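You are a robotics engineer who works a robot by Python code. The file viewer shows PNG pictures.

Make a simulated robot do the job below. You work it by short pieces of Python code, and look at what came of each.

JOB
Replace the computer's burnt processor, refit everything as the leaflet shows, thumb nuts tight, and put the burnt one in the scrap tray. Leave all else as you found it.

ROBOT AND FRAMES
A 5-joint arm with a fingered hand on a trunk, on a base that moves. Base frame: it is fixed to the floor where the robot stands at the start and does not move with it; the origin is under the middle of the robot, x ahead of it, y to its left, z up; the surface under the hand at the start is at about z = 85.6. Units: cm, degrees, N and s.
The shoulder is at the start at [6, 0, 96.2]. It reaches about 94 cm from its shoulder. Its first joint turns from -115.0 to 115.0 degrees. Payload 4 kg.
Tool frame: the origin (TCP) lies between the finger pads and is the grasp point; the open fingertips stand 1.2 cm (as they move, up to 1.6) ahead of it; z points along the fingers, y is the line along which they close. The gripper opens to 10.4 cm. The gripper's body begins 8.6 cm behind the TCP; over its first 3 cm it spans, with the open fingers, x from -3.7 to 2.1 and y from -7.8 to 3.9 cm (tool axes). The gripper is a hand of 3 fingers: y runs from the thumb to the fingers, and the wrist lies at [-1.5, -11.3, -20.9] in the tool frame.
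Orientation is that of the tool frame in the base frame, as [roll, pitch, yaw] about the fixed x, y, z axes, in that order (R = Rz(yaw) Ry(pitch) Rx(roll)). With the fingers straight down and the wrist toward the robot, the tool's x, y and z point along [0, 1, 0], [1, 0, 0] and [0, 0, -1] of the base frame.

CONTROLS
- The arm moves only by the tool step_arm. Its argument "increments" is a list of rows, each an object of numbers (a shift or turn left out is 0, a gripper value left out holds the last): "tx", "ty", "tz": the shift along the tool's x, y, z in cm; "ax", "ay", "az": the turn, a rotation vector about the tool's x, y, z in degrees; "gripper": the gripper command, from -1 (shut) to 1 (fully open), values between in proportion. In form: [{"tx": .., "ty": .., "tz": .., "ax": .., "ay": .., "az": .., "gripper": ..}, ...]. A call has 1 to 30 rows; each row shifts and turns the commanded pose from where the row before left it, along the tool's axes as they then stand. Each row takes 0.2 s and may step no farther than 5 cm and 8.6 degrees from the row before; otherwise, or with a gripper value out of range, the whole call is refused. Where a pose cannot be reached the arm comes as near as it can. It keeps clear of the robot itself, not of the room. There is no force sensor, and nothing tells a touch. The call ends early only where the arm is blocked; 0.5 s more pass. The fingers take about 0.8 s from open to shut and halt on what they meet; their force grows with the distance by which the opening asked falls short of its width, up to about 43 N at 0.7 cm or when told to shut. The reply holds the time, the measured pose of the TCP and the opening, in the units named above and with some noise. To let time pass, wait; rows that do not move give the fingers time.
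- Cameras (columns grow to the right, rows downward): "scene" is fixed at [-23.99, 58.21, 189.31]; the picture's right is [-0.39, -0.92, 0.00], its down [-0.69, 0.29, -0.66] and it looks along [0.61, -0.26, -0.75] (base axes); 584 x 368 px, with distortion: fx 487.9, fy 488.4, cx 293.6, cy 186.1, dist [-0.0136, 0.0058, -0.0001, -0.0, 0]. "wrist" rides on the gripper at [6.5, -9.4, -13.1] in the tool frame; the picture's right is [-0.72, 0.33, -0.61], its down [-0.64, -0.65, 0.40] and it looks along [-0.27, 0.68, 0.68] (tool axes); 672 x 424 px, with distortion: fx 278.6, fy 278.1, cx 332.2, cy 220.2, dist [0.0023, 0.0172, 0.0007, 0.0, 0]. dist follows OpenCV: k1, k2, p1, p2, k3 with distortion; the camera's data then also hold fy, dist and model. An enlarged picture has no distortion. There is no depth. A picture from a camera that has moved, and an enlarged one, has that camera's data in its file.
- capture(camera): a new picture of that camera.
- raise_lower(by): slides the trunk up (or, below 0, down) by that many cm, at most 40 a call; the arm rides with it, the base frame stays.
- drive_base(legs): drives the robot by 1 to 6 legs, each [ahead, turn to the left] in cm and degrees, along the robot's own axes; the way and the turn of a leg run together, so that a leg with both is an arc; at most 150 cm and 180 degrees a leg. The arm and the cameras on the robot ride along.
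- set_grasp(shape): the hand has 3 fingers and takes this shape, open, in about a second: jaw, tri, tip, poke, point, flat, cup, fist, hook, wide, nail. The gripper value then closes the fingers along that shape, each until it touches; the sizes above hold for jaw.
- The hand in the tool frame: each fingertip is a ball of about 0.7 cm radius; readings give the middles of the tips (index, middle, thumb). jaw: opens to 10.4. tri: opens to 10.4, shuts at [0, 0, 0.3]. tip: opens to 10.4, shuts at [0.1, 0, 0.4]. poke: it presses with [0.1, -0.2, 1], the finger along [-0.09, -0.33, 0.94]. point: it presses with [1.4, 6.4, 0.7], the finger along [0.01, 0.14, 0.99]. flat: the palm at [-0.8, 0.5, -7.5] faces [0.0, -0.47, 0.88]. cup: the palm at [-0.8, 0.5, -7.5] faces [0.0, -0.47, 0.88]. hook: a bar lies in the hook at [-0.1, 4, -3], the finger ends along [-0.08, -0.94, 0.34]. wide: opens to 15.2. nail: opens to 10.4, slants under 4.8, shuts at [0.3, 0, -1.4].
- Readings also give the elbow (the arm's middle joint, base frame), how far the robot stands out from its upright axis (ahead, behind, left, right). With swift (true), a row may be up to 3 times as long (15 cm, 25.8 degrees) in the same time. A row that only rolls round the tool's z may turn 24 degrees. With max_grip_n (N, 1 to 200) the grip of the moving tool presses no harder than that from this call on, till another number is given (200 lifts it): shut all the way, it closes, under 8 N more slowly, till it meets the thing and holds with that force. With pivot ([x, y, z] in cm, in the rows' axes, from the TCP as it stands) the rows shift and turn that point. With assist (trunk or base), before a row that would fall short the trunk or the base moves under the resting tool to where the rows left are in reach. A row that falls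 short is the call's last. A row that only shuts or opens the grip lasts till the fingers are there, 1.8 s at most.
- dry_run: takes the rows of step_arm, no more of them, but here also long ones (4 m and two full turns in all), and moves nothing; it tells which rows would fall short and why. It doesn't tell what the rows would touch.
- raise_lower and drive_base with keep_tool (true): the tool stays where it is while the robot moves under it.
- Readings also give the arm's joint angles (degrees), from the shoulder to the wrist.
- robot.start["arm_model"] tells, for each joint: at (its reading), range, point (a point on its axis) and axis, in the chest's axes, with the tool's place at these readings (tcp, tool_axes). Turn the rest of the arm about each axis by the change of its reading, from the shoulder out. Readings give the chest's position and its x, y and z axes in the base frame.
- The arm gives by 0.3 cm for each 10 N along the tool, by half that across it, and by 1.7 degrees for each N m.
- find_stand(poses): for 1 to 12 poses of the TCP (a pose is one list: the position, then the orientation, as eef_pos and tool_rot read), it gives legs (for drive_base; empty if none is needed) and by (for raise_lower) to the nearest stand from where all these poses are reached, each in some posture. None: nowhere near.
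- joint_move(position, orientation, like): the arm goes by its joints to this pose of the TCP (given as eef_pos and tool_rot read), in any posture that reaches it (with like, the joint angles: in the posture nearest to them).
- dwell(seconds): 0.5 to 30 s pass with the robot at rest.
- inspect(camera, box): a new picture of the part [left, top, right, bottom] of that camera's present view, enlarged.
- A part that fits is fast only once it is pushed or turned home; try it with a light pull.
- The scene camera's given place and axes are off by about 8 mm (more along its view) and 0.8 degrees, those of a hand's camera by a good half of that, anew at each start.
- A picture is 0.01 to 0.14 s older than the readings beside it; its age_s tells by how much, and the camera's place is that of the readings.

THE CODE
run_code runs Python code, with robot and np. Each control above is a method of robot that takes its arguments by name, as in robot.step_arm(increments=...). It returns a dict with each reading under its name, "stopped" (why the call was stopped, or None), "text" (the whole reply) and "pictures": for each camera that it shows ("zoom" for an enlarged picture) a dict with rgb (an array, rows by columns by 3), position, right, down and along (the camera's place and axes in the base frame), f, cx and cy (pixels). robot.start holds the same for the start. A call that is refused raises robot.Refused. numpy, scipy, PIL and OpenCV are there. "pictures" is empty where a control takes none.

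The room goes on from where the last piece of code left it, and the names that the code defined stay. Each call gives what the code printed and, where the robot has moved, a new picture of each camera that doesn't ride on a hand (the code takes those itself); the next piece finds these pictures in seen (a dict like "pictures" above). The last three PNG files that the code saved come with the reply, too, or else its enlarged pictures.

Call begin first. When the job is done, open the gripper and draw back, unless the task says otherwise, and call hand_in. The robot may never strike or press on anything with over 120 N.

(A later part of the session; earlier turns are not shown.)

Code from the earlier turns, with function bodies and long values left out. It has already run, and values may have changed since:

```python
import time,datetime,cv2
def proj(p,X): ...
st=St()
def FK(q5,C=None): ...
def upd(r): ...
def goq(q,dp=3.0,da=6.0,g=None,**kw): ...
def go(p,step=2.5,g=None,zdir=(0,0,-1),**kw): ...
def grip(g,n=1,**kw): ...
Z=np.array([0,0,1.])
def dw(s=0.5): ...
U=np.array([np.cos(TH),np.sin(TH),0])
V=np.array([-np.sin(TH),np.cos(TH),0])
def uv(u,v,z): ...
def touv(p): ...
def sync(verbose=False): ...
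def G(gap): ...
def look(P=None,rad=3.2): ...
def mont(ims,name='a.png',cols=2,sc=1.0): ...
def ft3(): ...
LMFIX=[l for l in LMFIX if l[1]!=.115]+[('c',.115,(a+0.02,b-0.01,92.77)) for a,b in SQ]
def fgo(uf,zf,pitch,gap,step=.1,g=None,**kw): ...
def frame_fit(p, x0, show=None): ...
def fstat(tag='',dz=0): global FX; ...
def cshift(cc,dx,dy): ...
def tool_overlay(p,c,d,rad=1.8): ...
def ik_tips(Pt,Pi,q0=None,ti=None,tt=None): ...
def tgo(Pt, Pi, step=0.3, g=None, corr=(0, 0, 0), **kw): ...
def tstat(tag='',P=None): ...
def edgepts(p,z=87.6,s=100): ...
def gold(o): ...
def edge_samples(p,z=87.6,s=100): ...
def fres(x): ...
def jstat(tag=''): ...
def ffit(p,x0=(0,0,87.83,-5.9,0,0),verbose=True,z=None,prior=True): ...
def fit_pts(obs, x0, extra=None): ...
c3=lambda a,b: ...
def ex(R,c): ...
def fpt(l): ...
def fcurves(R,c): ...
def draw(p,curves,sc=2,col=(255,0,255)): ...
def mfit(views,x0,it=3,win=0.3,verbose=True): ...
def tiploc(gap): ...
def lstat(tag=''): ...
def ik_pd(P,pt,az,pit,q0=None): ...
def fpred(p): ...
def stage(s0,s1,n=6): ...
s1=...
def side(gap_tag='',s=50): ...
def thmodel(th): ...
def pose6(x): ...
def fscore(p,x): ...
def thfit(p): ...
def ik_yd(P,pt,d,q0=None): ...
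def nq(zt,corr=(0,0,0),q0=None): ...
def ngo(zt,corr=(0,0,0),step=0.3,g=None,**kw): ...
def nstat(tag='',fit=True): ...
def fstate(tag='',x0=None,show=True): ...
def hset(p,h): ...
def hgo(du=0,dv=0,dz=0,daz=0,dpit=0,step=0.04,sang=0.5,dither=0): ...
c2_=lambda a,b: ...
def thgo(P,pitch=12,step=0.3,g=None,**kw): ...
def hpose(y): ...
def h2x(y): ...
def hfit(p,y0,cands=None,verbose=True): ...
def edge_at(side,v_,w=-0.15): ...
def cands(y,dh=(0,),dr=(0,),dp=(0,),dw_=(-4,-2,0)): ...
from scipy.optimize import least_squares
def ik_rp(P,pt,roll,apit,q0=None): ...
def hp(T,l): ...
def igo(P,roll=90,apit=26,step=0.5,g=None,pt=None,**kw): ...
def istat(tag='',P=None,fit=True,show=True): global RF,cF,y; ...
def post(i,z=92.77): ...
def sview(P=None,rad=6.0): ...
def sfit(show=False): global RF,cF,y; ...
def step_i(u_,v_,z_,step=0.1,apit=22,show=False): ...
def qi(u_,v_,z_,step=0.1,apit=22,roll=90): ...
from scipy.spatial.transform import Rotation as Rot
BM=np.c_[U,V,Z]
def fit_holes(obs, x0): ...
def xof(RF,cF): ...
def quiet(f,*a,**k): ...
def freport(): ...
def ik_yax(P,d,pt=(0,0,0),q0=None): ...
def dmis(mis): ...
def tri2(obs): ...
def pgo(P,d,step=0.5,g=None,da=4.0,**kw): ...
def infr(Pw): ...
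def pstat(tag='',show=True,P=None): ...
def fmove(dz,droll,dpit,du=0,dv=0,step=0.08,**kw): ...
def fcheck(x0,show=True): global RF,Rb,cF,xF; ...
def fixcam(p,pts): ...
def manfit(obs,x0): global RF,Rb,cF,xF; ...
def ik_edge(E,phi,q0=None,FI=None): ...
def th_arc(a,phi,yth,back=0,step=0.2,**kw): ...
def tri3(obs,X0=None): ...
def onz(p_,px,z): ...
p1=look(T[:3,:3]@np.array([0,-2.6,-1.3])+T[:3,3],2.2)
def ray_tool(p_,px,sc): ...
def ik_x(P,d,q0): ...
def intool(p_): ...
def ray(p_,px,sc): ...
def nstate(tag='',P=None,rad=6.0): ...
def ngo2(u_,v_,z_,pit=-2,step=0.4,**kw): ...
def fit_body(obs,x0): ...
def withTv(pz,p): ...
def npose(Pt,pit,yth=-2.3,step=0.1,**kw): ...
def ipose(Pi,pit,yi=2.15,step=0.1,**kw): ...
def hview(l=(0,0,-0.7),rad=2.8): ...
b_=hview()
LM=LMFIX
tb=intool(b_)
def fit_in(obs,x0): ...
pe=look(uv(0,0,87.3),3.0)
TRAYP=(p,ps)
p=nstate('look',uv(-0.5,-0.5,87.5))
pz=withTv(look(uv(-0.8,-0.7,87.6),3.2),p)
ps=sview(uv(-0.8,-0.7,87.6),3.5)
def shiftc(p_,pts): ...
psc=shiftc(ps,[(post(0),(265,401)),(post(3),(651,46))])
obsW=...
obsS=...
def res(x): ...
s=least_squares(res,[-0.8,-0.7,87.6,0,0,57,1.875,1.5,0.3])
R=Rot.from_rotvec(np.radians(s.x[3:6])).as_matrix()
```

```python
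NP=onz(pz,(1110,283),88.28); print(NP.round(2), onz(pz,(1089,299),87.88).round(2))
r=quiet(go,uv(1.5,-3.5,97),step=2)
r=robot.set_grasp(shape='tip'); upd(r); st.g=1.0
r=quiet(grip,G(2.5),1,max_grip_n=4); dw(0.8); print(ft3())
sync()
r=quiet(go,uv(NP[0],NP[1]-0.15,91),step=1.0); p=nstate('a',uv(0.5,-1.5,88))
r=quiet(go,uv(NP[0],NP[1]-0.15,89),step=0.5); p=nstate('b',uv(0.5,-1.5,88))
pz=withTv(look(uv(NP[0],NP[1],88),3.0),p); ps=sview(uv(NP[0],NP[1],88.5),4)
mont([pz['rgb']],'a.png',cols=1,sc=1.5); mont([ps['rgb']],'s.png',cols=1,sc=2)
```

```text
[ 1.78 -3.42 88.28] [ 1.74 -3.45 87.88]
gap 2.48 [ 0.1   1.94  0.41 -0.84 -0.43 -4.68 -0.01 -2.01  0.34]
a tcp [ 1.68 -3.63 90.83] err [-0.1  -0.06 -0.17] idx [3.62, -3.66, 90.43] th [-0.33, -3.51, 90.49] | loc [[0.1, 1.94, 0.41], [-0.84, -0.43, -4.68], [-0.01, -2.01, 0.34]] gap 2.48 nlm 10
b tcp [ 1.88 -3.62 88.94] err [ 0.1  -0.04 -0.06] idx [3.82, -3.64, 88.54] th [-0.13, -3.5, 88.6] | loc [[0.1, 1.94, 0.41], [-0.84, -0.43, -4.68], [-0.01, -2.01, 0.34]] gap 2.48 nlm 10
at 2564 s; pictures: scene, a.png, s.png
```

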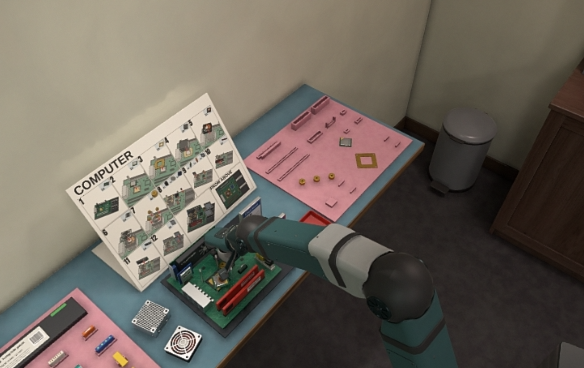

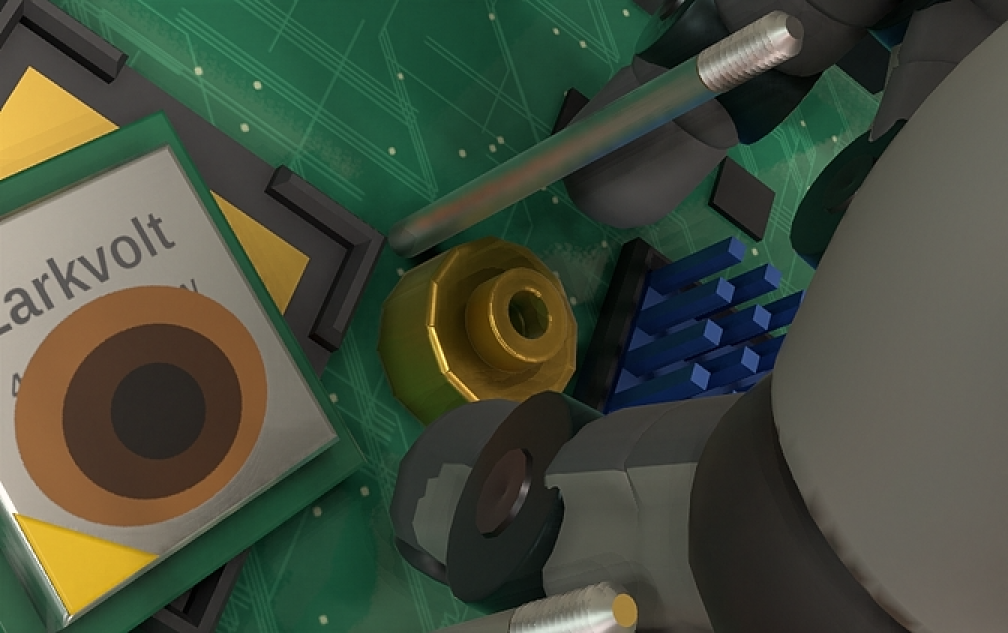

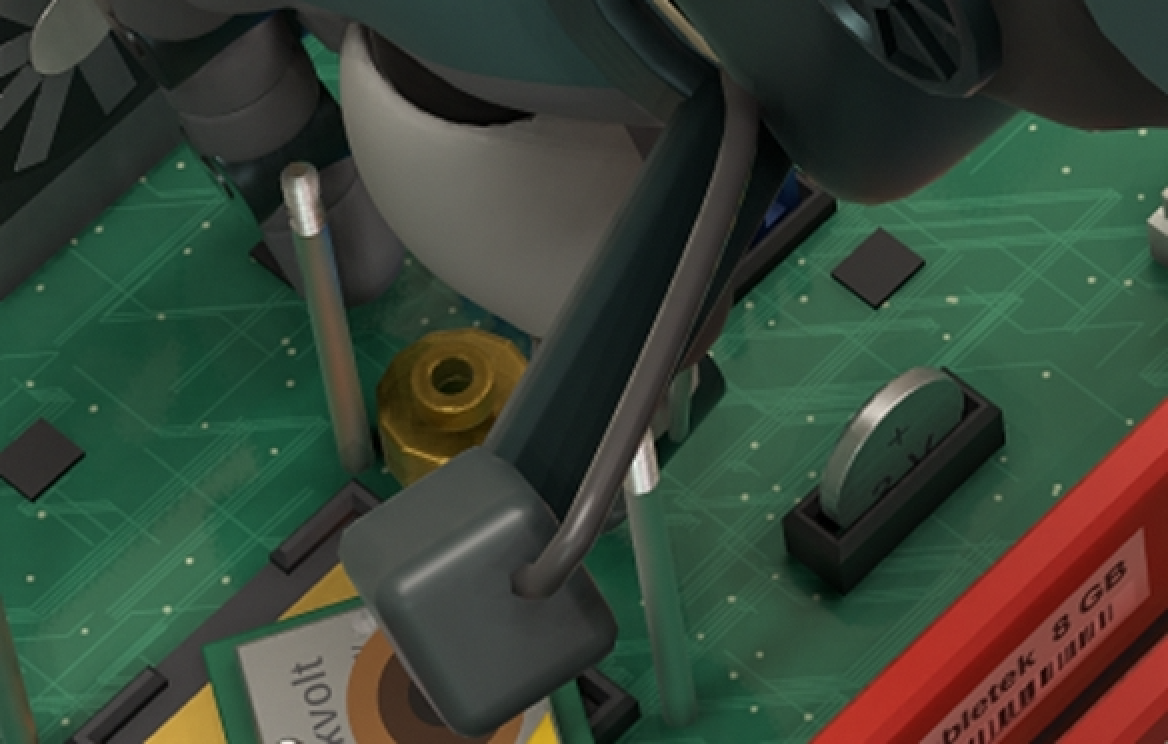

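```python
r=quiet(go,uv(1.72,-3.5,88.35),step=0.2); p=nstate('c',uv(0.5,-1.5,88))
r=quiet(go,uv(1.72,-3.5,88.0),step=0.1); p=nstate('d',uv(0.5,-1.5,88))
r=quiet(grip,G(1.3),1,max_grip_n=4); dw(0.8); p=nstate('shut',uv(0.5,-1.5,88))
r=quiet(go,uv(1.72,-3.6,88.55),step=0.15)
a_=hview((0,0,0.3),2.2); dw(4.0); b_=hview((0,0,0.3),2.2); p=nstate('held',uv(0.5,-1.5,88))
d_=np.abs(a_['rgb'].astype(int)-b_['rgb'].astype(int)).clip(0,85).astype(np.uint8)*3
mont([a_['rgb'],b_['rgb'],d_],'b.png',cols=2,sc=1.0)
```

```text
c tcp [ 1.78 -3.54 88.4 ] err [ 0.06 -0.04  0.05] idx [3.72, -3.56, 87.99] th [-0.18, -3.5, 88.08] | loc [[0.1, 1.94, 0.41], [-0.84, -0.43, -4.68], [-0.09, -1.96, 0.32]] gap 2.43 nlm 10
d tcp [ 1.98 -3.13 88.3 ] err [0.26 0.37 0.3 ] idx [3.92, -3.15, 87.88] th [-0.04, -3.05, 88.04] | loc [[0.1, 1.94, 0.41], [-0.84, -0.43, -4.68], [-0.05, -2.02, 0.27]] gap 2.41 nlm 8
shut tcp [ 1.79 -3.53 88.16] err [ 0.07 -0.03  0.16] idx [3.15, -3.56, 87.84] th [0.48, -3.31, 87.79] | loc [[0.06, 1.36, 0.32], [-0.87, -0.33, -5.57], [0.14, -1.32, 0.37]] gap 1.36 nlm 11
held tcp [ 1.81 -3.63 88.51] err [ 0.09 -0.03 -0.04] idx [3.17, -3.66, 88.2] th [0.5, -3.41, 88.14] | loc [[0.06, 1.36, 0.32], [-0.93, -0.41, -5.26], [0.14, -1.32, 0.37]] gap 1.47 nlm 9
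at 2573 s; pictures: scene, b.png
```

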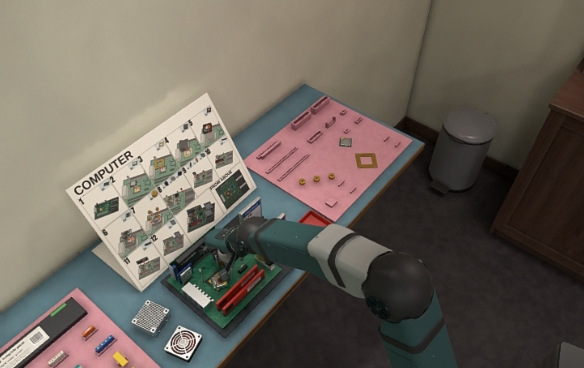

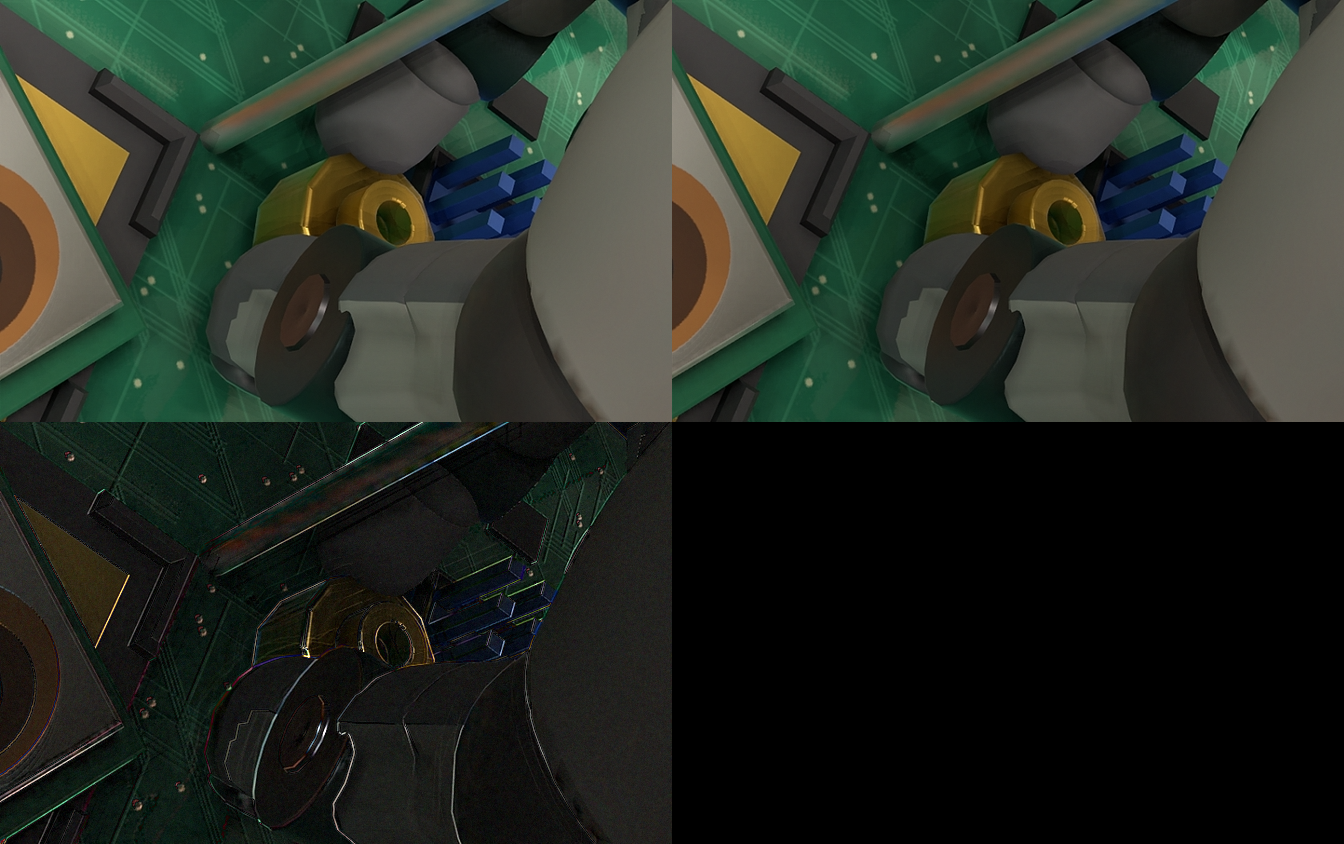

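```python
r=quiet(go,uv(1.72,-3.9,90),step=0.5)
r=quiet(go,uv(1.5,-4.2,103),step=2.0); print(st.r['finger_gap'])
r=quiet(go,uv(0,-50,103),step=3.0); print(st.r['finger_gap'])
sync()
r=go(uv(0,-50,88.0),step=2.0)
a_=hview((0,0,0.3),2.5); ps=sview(uv(0,-50,86.5),4)
mont([a_['rgb']],'a.png',cols=1,sc=1.5); mont([ps['rgb']],'s.png',cols=1,sc=2)
```

```text
1.47
1.56
t 2582.4 uvz [ -0.2  -49.84  87.87] err [-0.2   0.16 -0.13] [-0.14 -0.01  0.03] gap 1.56 q [57.5 47.4 61.  34.4 -0.1]
at 2582 s; pictures: scene, a.png, s.png
```

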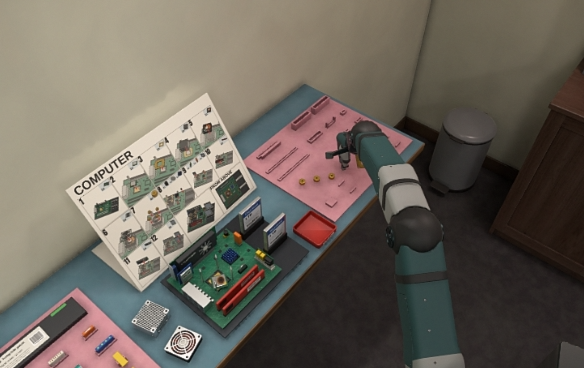

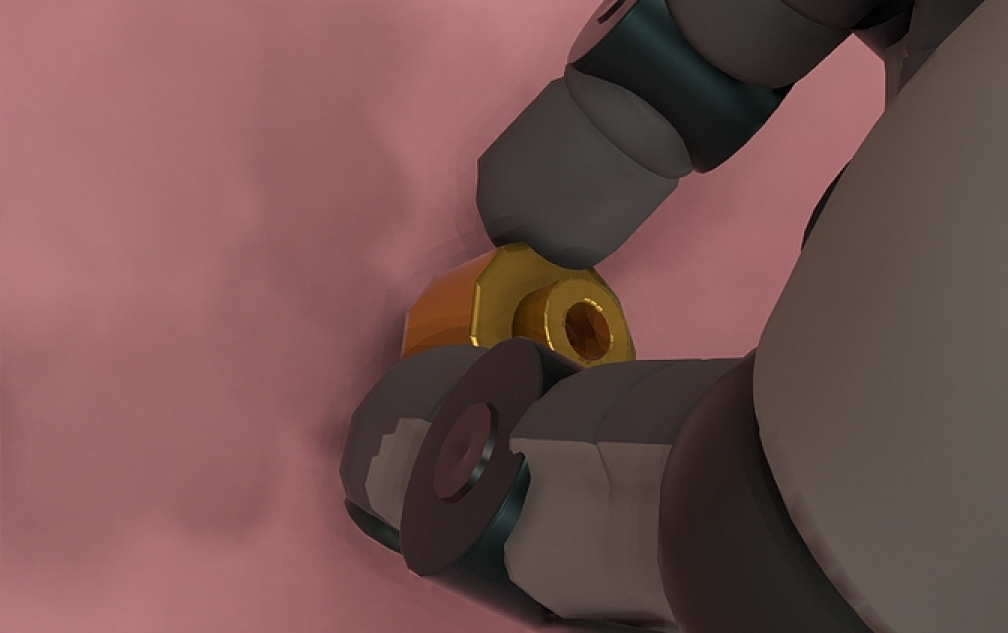

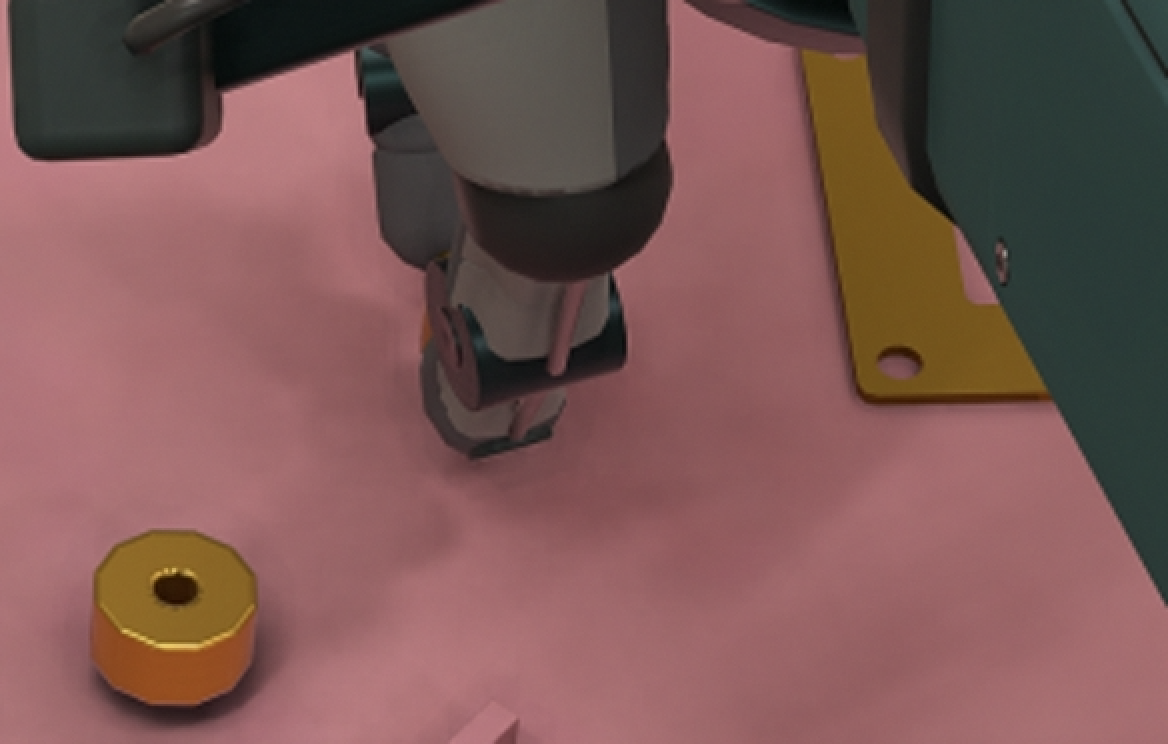

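```python
P0=uv(0,-50,0); rt=-st.Tc[:3,0].copy(); rt[2]=0; rt/=np.linalg.norm(rt)
ims=[]
def mgo(s_,z_,step=0.12): return quiet(go,P0+rt*s_+Z*z_,step=step)
r=mgo(0,87.05,0.2); ims.append(hview((0,0,0.3),2.5)['rgb']); print(touv(st.T[:3,3]))
r=mgo(0.6,87.05); ims.append(hview((0,0,0.3),2.5)['rgb']); print(touv(st.T[:3,3]))
r=mgo(1.1,86.95); ims.append(hview((0,0,0.3),2.5)['rgb']); print(touv(st.T[:3,3]))
mont(ims,'b.png',cols=2,sc=1.0)
```

```text
[ -0.32 -50.    87.05]
[ -0.47 -50.48  86.9 ]
[ -0.7  -50.9   86.93]
at 2586 s; pictures: scene, b.png
```

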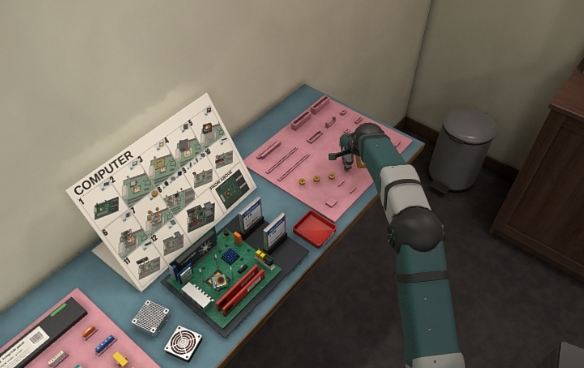

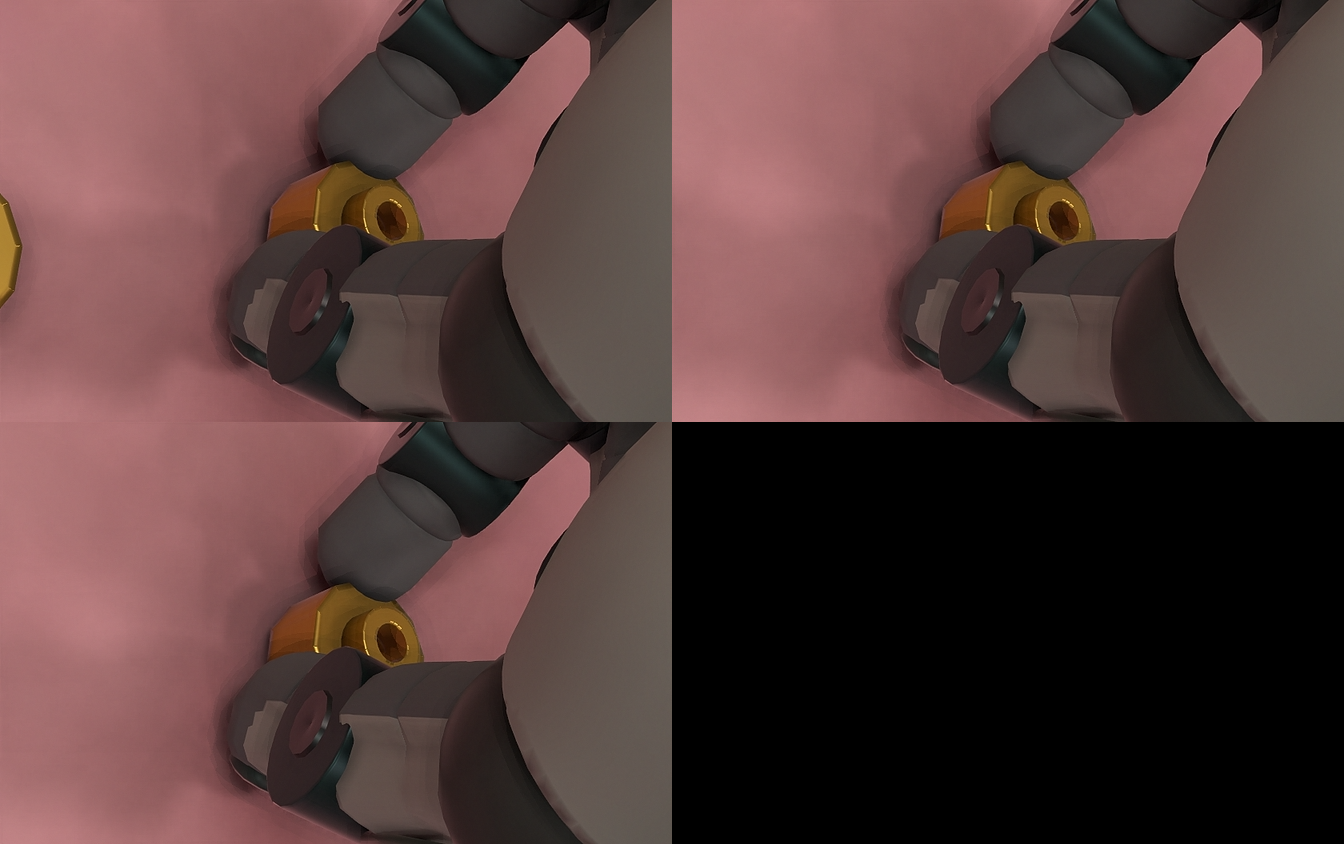

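```python
r=mgo(0.5,86.8)
r=quiet(grip,G(3.0),1); dw(0.7)
r=mgo(0.5,90.5,0.8); sync()
p=look(P0+rt*0.5+Z*86.3,2.5); ps=sview(P0+Z*86.3,4)
mont([p['rgb']],'a.png',cols=1,sc=1.5); mont([ps['rgb']],'s.png',cols=1,sc=2)
print(ft3())
```

```text
gap 3.05 [ 0.    2.2   0.42 -0.91 -0.38 -4.63  0.06 -2.28  0.32]
at 2591 s; pictures: scene, a.png, s.png
```

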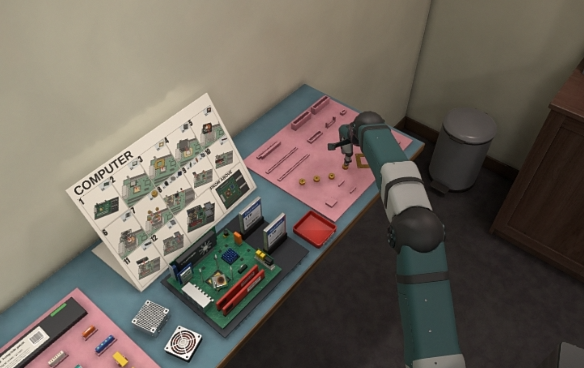

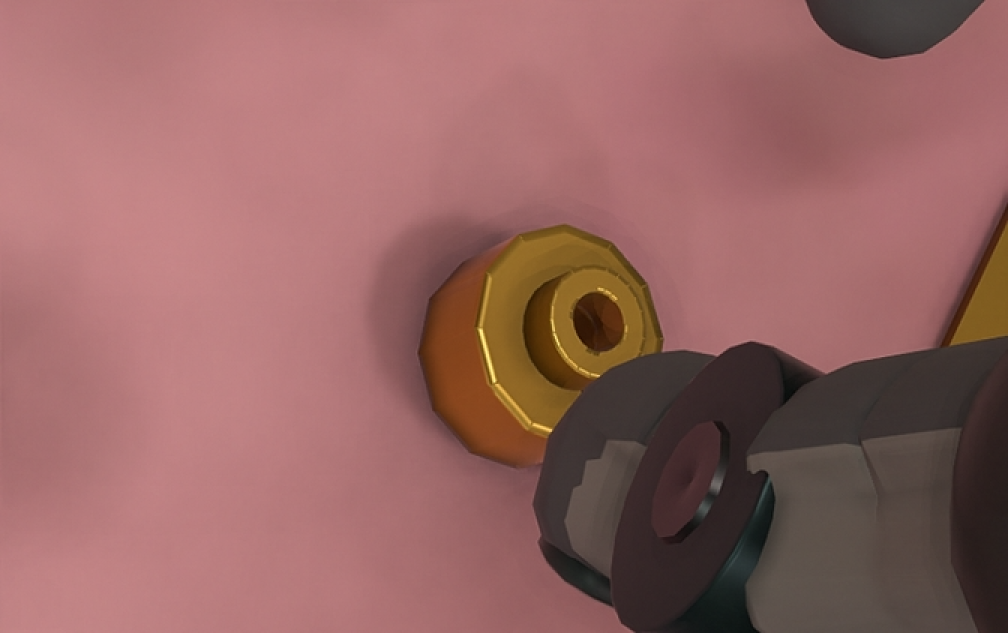

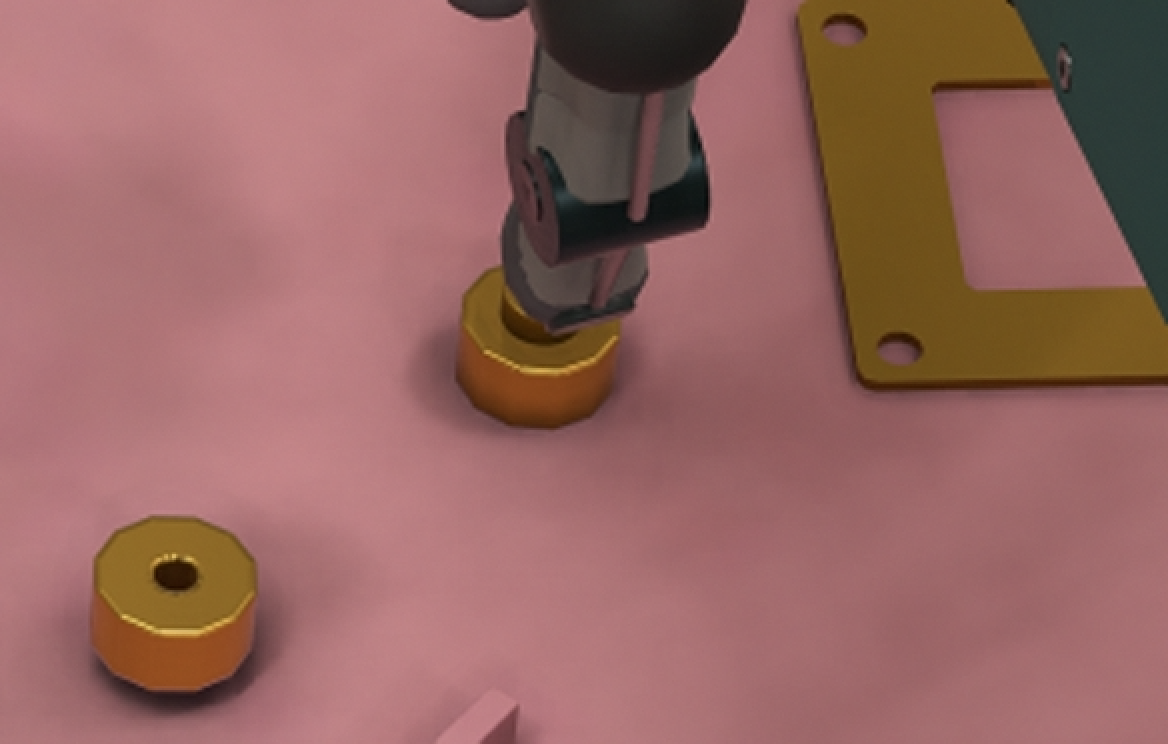

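```python
N4=onz(p,(598*2/1.5,322*2/1.5),86.9); print(N4.round(2))
def azv(a): return U*np.cos(np.radians(a))+V*np.sin(np.radians(a))
SH=touv(np.array(st.r['chest position'])); print('chest',SH)
def radaz(P):
    q=ik_rp(uv(P[0],P[1],90),np.zeros(3),0,37); y_=BM.T@FK(q)[:3,1]; return np.degrees(np.arctan2(y_[1],y_[0]))
ra=radaz(N4); d_=azv(ra-57); print(ra)
THL=np.array([0.03,-2.28,0.32])
def tpt(P,step=0.3,pit=0,pt=None,roll=0): return quiet(goq,ik_rp(P,THL if pt is None else pt,roll,37+pit),dp=step)
C0=uv(N4[0],N4[1],85.6)
r=tpt(C0-2.1*d_+Z*3.0,0.8); r=tpt(C0-2.1*d_+Z*1.0,0.4); r=tpt(C0-1.7*d_+Z*0.98,0.2)
ims=[look(C0+Z*0.7+0.7*d_,3.0)['rgb']]
r=tpt(C0-0.6*d_+Z*1.6,0.25); ims.append(look(C0+Z*0.7+0.7*d_,3.0)['rgb'])
r=tpt(C0+0.9*d_+Z*2.15,0.3); ims.append(look(C0+Z*0.7+0.7*d_,3.0)['rgb'])
ims.append(cv2.resize(sview(C0+Z*0.7+d_,4)['rgb'],(672,422)) if 'cv2' in globals() else ims[-1])
mont(ims,'b.png',cols=2,sc=1.0)
```

```text
[ -0.64 -50.82  86.9 ]
chest [-61.58  -2.62  96.12]
-43.2234013321991
at 2598 s; pictures: scene, b.png
```

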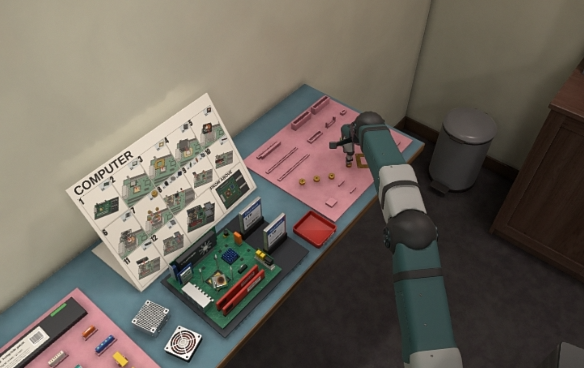

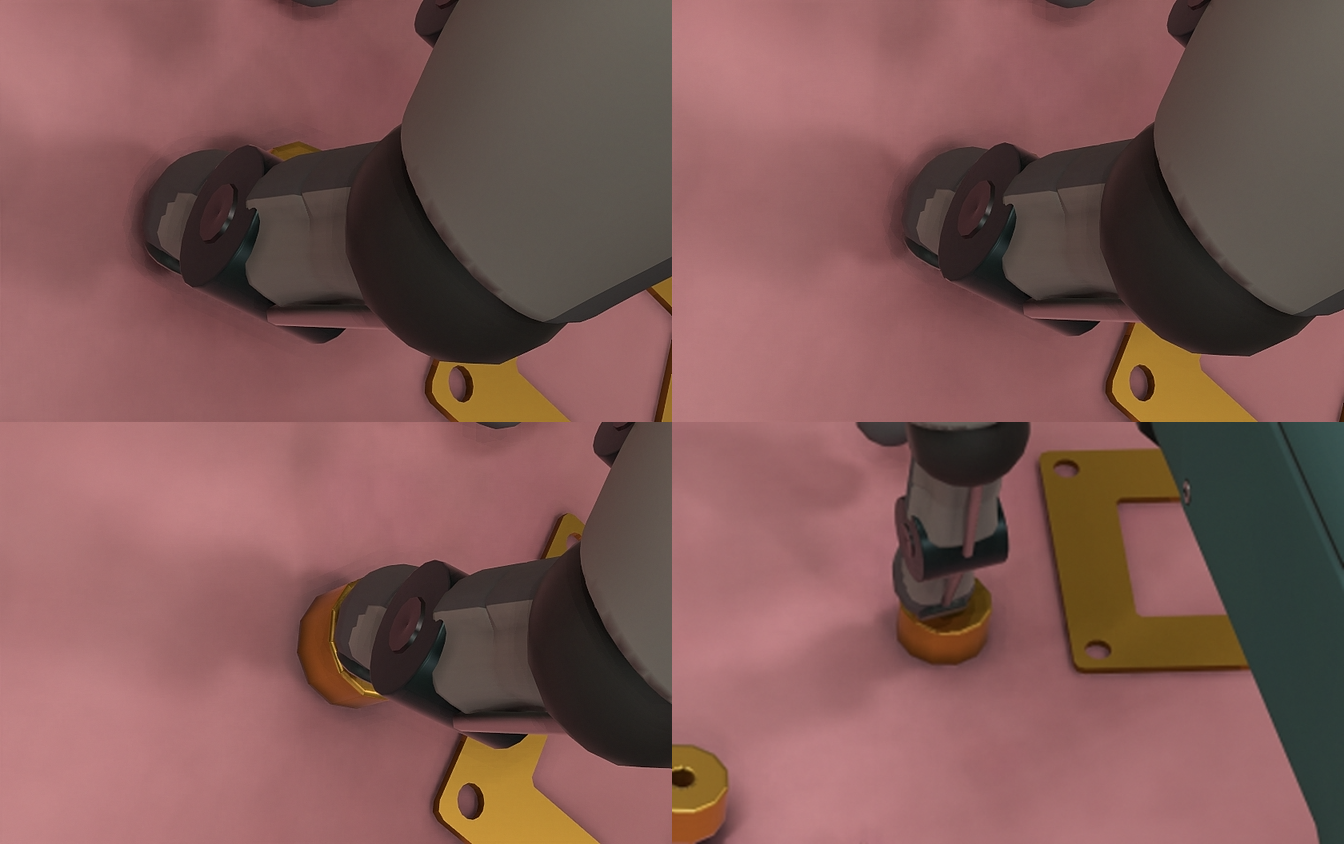

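```python
import inspect as _i
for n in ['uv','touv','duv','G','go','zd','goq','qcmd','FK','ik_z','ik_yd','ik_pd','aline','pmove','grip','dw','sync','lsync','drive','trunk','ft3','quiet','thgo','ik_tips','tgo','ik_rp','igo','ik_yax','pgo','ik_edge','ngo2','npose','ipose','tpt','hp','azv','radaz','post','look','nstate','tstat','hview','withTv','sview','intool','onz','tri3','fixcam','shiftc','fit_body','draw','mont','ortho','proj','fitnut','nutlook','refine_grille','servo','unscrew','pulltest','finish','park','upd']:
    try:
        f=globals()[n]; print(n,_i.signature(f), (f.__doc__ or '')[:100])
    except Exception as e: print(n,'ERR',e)
print(touv(st.T[:3,3]), st.q, st.g)
print(st.r['text'])
```

```text
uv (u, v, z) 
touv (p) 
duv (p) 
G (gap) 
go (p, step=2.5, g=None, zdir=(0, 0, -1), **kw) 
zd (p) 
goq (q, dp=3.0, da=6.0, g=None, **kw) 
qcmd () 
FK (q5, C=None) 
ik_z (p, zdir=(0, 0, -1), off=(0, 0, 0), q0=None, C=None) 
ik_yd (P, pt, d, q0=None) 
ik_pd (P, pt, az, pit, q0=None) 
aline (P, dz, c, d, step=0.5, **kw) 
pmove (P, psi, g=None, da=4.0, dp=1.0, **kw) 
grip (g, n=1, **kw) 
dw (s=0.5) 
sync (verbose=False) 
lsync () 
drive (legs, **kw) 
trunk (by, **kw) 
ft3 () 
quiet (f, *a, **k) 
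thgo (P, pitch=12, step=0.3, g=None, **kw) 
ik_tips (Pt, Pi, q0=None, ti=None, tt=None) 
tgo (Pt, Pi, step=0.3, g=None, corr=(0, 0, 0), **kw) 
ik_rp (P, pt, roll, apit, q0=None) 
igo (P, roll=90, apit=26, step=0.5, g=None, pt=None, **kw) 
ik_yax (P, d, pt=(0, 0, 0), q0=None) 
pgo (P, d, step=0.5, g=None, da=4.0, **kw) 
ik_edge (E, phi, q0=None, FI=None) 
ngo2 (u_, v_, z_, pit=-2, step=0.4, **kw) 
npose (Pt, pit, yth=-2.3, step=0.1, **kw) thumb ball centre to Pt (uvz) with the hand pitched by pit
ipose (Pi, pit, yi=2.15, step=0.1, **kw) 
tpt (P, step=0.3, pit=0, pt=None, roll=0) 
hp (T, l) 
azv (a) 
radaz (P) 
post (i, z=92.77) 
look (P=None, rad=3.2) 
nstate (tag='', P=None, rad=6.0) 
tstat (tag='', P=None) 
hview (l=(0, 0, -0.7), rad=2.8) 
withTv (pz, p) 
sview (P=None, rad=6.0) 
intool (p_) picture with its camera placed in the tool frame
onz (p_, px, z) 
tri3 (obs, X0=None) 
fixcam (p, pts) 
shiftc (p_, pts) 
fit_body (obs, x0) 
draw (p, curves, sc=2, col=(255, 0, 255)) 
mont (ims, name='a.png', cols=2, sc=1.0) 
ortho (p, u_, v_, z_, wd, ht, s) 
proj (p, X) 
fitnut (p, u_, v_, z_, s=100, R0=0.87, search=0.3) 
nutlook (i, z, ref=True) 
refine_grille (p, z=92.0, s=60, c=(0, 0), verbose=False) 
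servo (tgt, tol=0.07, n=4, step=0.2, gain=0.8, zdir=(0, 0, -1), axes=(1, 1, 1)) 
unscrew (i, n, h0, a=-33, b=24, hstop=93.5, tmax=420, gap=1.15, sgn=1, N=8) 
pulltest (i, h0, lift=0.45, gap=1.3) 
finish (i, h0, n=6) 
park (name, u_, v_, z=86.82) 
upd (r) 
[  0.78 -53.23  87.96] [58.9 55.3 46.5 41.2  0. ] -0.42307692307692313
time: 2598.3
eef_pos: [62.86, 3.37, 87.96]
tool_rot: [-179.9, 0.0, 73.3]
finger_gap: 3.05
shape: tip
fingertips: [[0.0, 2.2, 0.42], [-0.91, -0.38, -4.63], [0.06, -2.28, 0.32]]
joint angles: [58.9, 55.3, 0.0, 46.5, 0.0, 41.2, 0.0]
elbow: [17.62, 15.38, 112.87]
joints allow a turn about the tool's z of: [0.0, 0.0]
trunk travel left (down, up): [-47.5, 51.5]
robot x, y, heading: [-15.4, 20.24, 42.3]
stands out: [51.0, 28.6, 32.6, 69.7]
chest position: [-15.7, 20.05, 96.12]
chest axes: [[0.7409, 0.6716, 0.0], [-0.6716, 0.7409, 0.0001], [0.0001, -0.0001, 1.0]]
at 2598 s; pictures: none, as the robot has not moved
```

```python
sync()
p=st.T[:3,3].copy()
go(p+np.array([0,0,2.0]),step=0.5)
go(p+np.array([0,0,8.0]),step=2)
sync()
print(touv(st.T[:3,3]))
a=sview(uv(-1,-52,86),rad=10)
b=sview(uv(0,0,87.5),rad=6)
print(type(a))
w=robot.capture(camera='wrist')['pictures']['wrist']
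from PIL import Image
def sv(p,name,sc=1):
    im=Image.fromarray(p['rgb'] if isinstance(p,dict) else p)
    if sc!=1: im=im.resize((int(im.width*sc),int(im.height*sc)),Image.LANCZOS)
    im.save(name)
sv(a,'a.png');sv(b,'b.png');sv(w,'c.png',1.5)
```

```text
t 2599.3 uvz [  0.84 -53.23  89.86] err [ 0.06  0.   -0.1 ] [0.07 0.07 0.12] gap 3.05 q [58.8 54.6 44.8 43.6  0.1]
t 2600.5 uvz [  0.85 -53.23  95.85] err [ 0.07  0.01 -0.11] [0.07 0.07 0.04] gap 3.05 q [58.8 55.5 33.5 54.1  0. ]
[  0.85 -53.23  95.85]
<class 'dict'>
at 2601 s; pictures: scene, a.png, b.png, c.png
```

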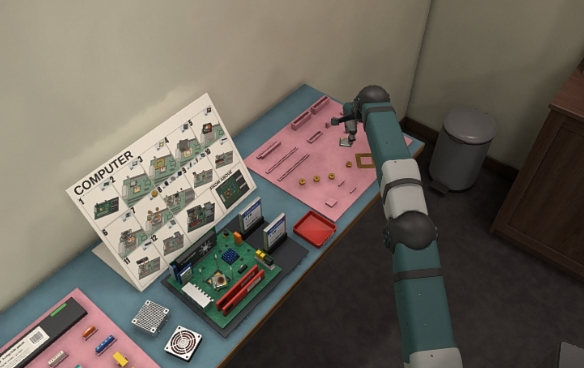

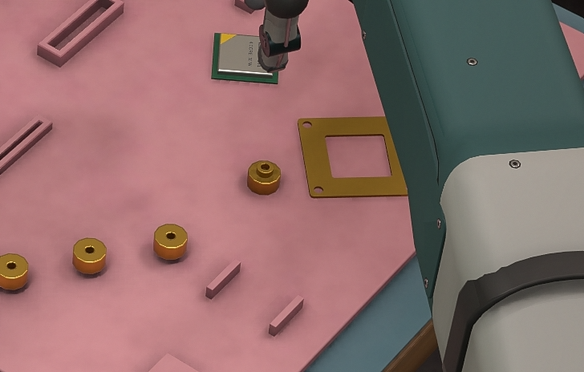

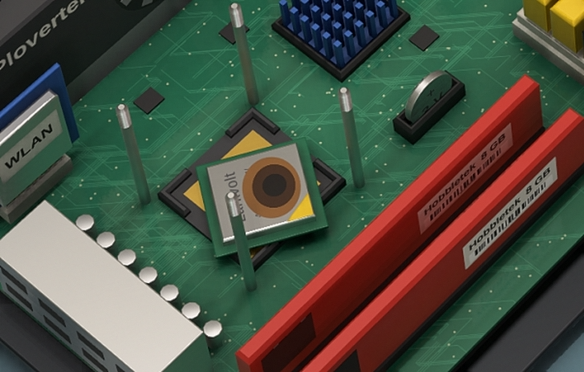

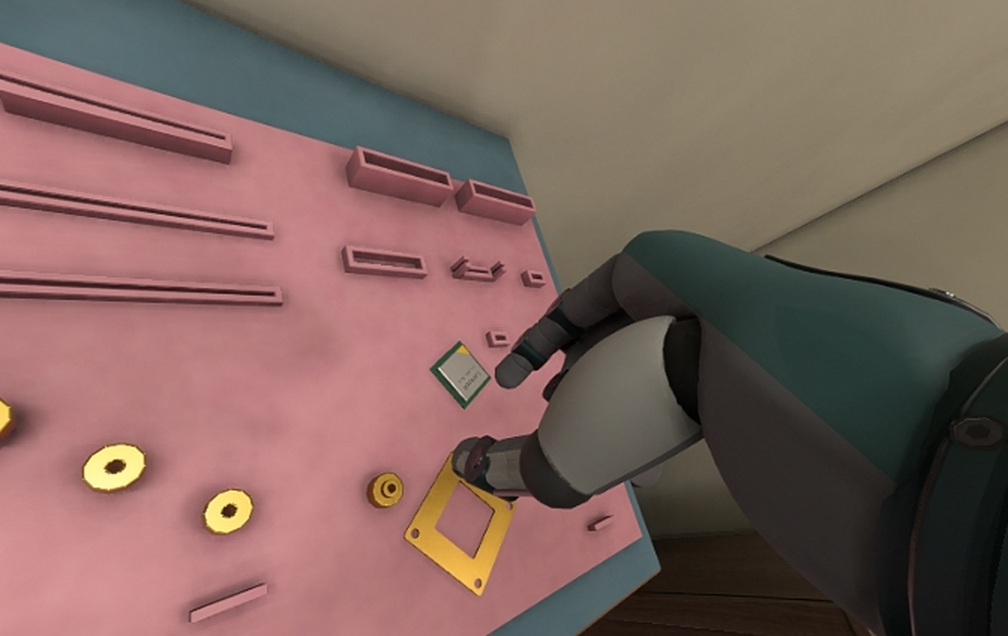

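```python
b=sview(uv(-0.3,-0.2,87.6),rad=4.2)
def sq(c,yaw,half,z,tilt=(0,0)):
    pts=[]
    for k in range(5):
        a=np.radians(yaw+45+90*k); du=half*np.sqrt(2)*np.cos(a); dv=half*np.sqrt(2)*np.sin(a)
        pts.append(uv(c[0]+du,c[1]+dv,z+tilt[0]*du+tilt[1]*dv))
    return np.array(pts)
def drawp(p,curves,sc=2,cols=[(255,0,255),(0,255,255),(255,255,0),(255,0,0)]):
    import cv2
    im=cv2.resize(p['rgb'],None,fx=sc,fy=sc,interpolation=cv2.INTER_CUBIC).copy()
    for i,c in enumerate(curves):
        px=np.array([proj(p,X) for X in c]).reshape(-1,2)
        px=(px+0.5)*sc-0.5
        cv2.polylines(im,[np.round(px*16).astype(np.int32)],False,cols[i%len(cols)],1,cv2.LINE_AA,4)
    return im
print(proj(b,uv(0,0,87.6)))
im=drawp(b,[sq((-0.58,-0.34),-30,1.865,87.57,(-0.08,0)),sq((-0.58,-0.34),-30,1.475,87.86,(-0.08,0)),sq((0,0),0,2.18,87.45)])
sv(im,'a.png'); sv(b,'b.png',2)
```

```text
[[211.44 180.75]]
at 2601 s; pictures: a.png, b.png
```

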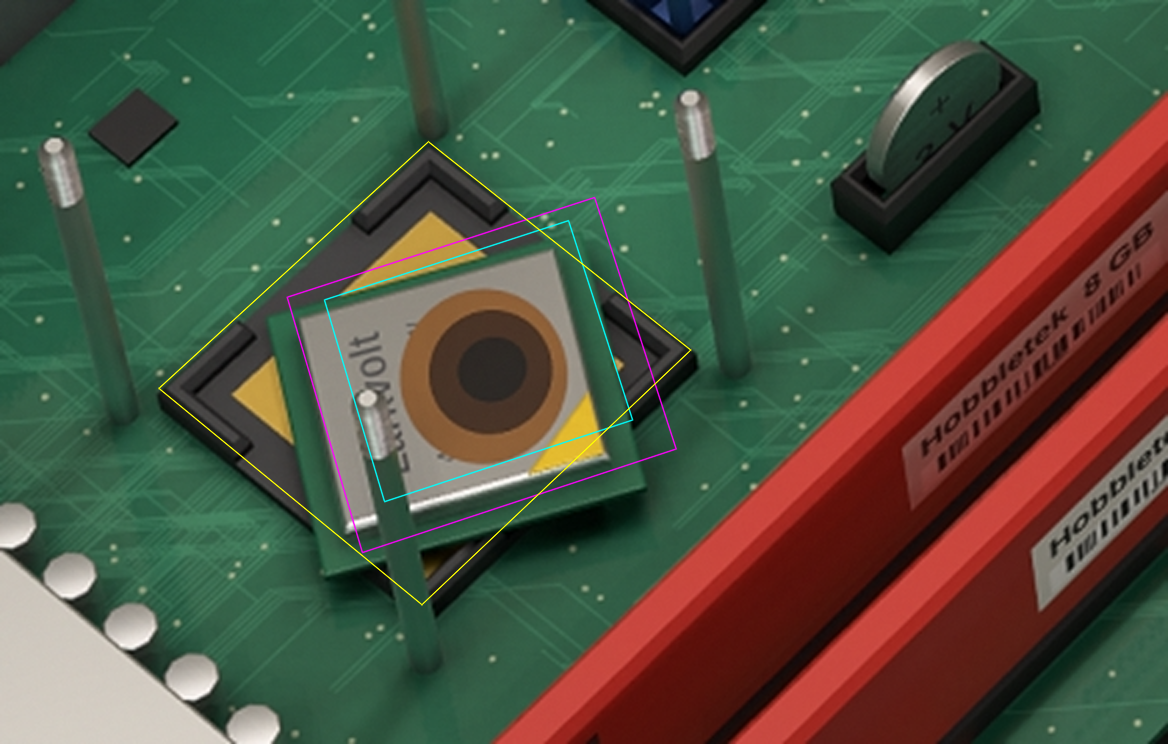

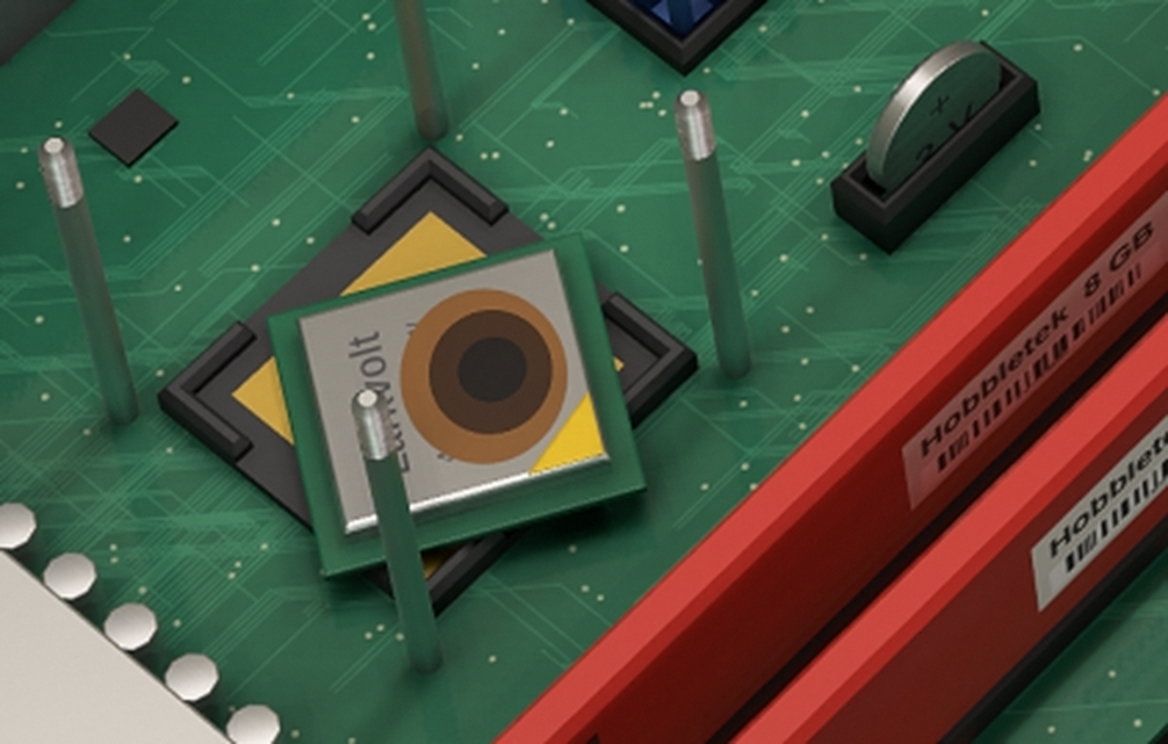

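```python
from scipy.optimize import least_squares
def pj2(p,X,sc=2): 
    return (np.array(proj(p,X)).reshape(-1,2)+0.5)*sc-0.5
def cpufit(p,sub,lid,x0,fixz=None,hl=0.29,verbose=True):
    # sub, lid: dict corner index k (azimuth yaw+45+90k) -> px at 2x
    def res(x):
        S=sq(x[:2],x[2],1.865,x[3],x[4:6]); L=sq(x[:2],x[2],1.475,x[3]+hl,x[4:6])
        r=[]
        for k,px in sub.items(): r+=list(pj2(p,S[k])[0]-px)
        for k,px in lid.items(): r+=list(pj2(p,L[k])[0]-px)
        if fixz is not None: r+=[(x[3]-fixz[0])/fixz[1]]
        r+=[x[4]*5,x[5]*5]
        return np.array(r)
    s=least_squares(res,x0)
    if verbose: print(np.round(s.x,3),np.round(s.fun,1))
    return s.x
x=cpufit(b,{0:(268,314),1:(324,573),2:(645,488),3:(583,232)},{0:(300,318),2:(608,458),3:(553,248)},[-0.58,0,-30,87.55,-0.08,0],fixz=(87.52,0.03))
print([np.round(touv(P),2) for P in sq(x[:2],x[2],1.865,x[3],x[4:6])[:4]])
for px in [(429,145),(160,397),(696,354)]: print(touv(onz(b,px,87.42)) if True else '')
```

```text
[ -0.61   0.09 -32.95  87.54  -0.06   0.03] [ 0.  -1.6  2.7  0.6  0.9  0.2 -2.4 -1.7  4.1 -0.5 -4.6 -1.3 -0.7  4.3  0.6 -0.3  0.1]
[array([ 1.97,  0.64, 87.39]), array([-1.16,  2.67, 87.64]), array([-3.19, -0.46, 87.68]), array([-0.06, -2.49, 87.44])]
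[-55.81 -30.53  87.42]
[-53.86 -26.58  87.42]
[-59.75 -28.55  87.42]
at 2601 s; pictures: none, as the robot has not moved
```

```python
for px in [(429,145),(160,397),(696,354)]: print(onz(b,px,87.42))
go(uv(0.8,-53.2,103),step=3,g=G(0.8))
go(uv(-0.5,-25,103),step=4.5)
go(uv(-0.45,0.2,103),step=4.5)
go(uv(-0.45,0.2,95),step=2.5)
sync()
print(st.r['fingertips'],st.r['finger_gap'])
go(uv(-0.45,0.2,92),step=0.6)
p1=nstate('above')
s1=sview(uv(0,0,90),rad=6)
sv(p1,'a.png',1.5); sv(s1,'b.png',2)
```

```text
[ 2.13 -2.16 87.42]
[ 2.08  2.24 87.42]
[-2.27 -2.19 87.42]
Traceback (most recent call last):
  File "code253", line 2, in <module>
    go(uv(0.8,-53.2,103),step=3,g=G(0.8))
    ~~^^^^^^^^^^^^^^^^^^^^^^^^^^^^^^^^^^^
AssertionError: ('ik', np.float64(0.30129045560509127), array([58.92, 62.52, 12.29, 67.67,  0.08]))
at 2601 s; pictures: none, as the robot has not moved
```

```python
go(uv(-1,-47,99),step=3,g=G(0.8))
go(uv(-1,-36,103),step=4)
go(uv(-0.5,-20,103),step=4.5)
go(uv(-0.45,0.2,103),step=4.5)
go(uv(-0.45,0.2,95),step=2.5)
sync()
print(st.r['fingertips'],st.r['finger_gap'])
go(uv(-0.45,0.2,92),step=0.6)
p1=nstate('above')
s1=sview(uv(0,0,90),rad=6)
sv(p1,'a.png',1.5); sv(s1,'b.png',2)
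```

```text
t 2601.6 uvz [ -1.04 -47.01  98.82] err [-0.04 -0.01 -0.18] [-0.06 -0.22 -0.2 ] gap 1.26 q [56.3 38.8 58.3 45.7  0.2]
t 2602.8 uvz [ -0.94 -36.06 103.18] err [ 0.06 -0.06  0.18] [ 0.19  0.11 -0.14] gap 0.73 q [49.  25.3 72.4 45.4  0.2]
t 2604.2 uvz [ -0.44 -19.89 102.97] err [ 0.06  0.11 -0.03] [-0.07 -0.19  0.08] gap 0.73 q [35.3 13.5 89.8 39.6  0.1]
t 2605.8 uvz [ -0.49   0.09 102.71] err [-0.04 -0.11 -0.29] [ 0.    0.2  -0.02] gap 0.73 q [15.3  8.7 96.2 38.3  0.1]
t 2607.1 uvz [-0.18  0.29 94.8 ] err [ 0.27  0.09 -0.2 ] [ 0.1  0.2 -0. ] gap 0.73 q [ 15.2  12.6 104.7  25.9   0.2]
[[0.09, 1.06, 0.46], [-0.89, -0.39, -4.69], [0.05, -1.22, 0.19]] 0.73
t 2608.6 uvz [-0.36  0.32 92.03] err [0.09 0.12 0.03] [0.1  0.1  0.08] gap 0.73 q [ 15.1  14.1 107.4  21.6   0.3]
above tcp [-0.39  0.27 91.98] err [ 0.06  0.07 -0.02] idx [0.67, 0.36, 91.51] th [-1.61, 0.33, 91.79] | loc [[0.09, 1.06, 0.46], [-0.89, -0.39, -4.69], [0.05, -1.22, 0.19]] gap 0.73 nlm 9
at 2609 s; pictures: scene, a.png, b.png
```

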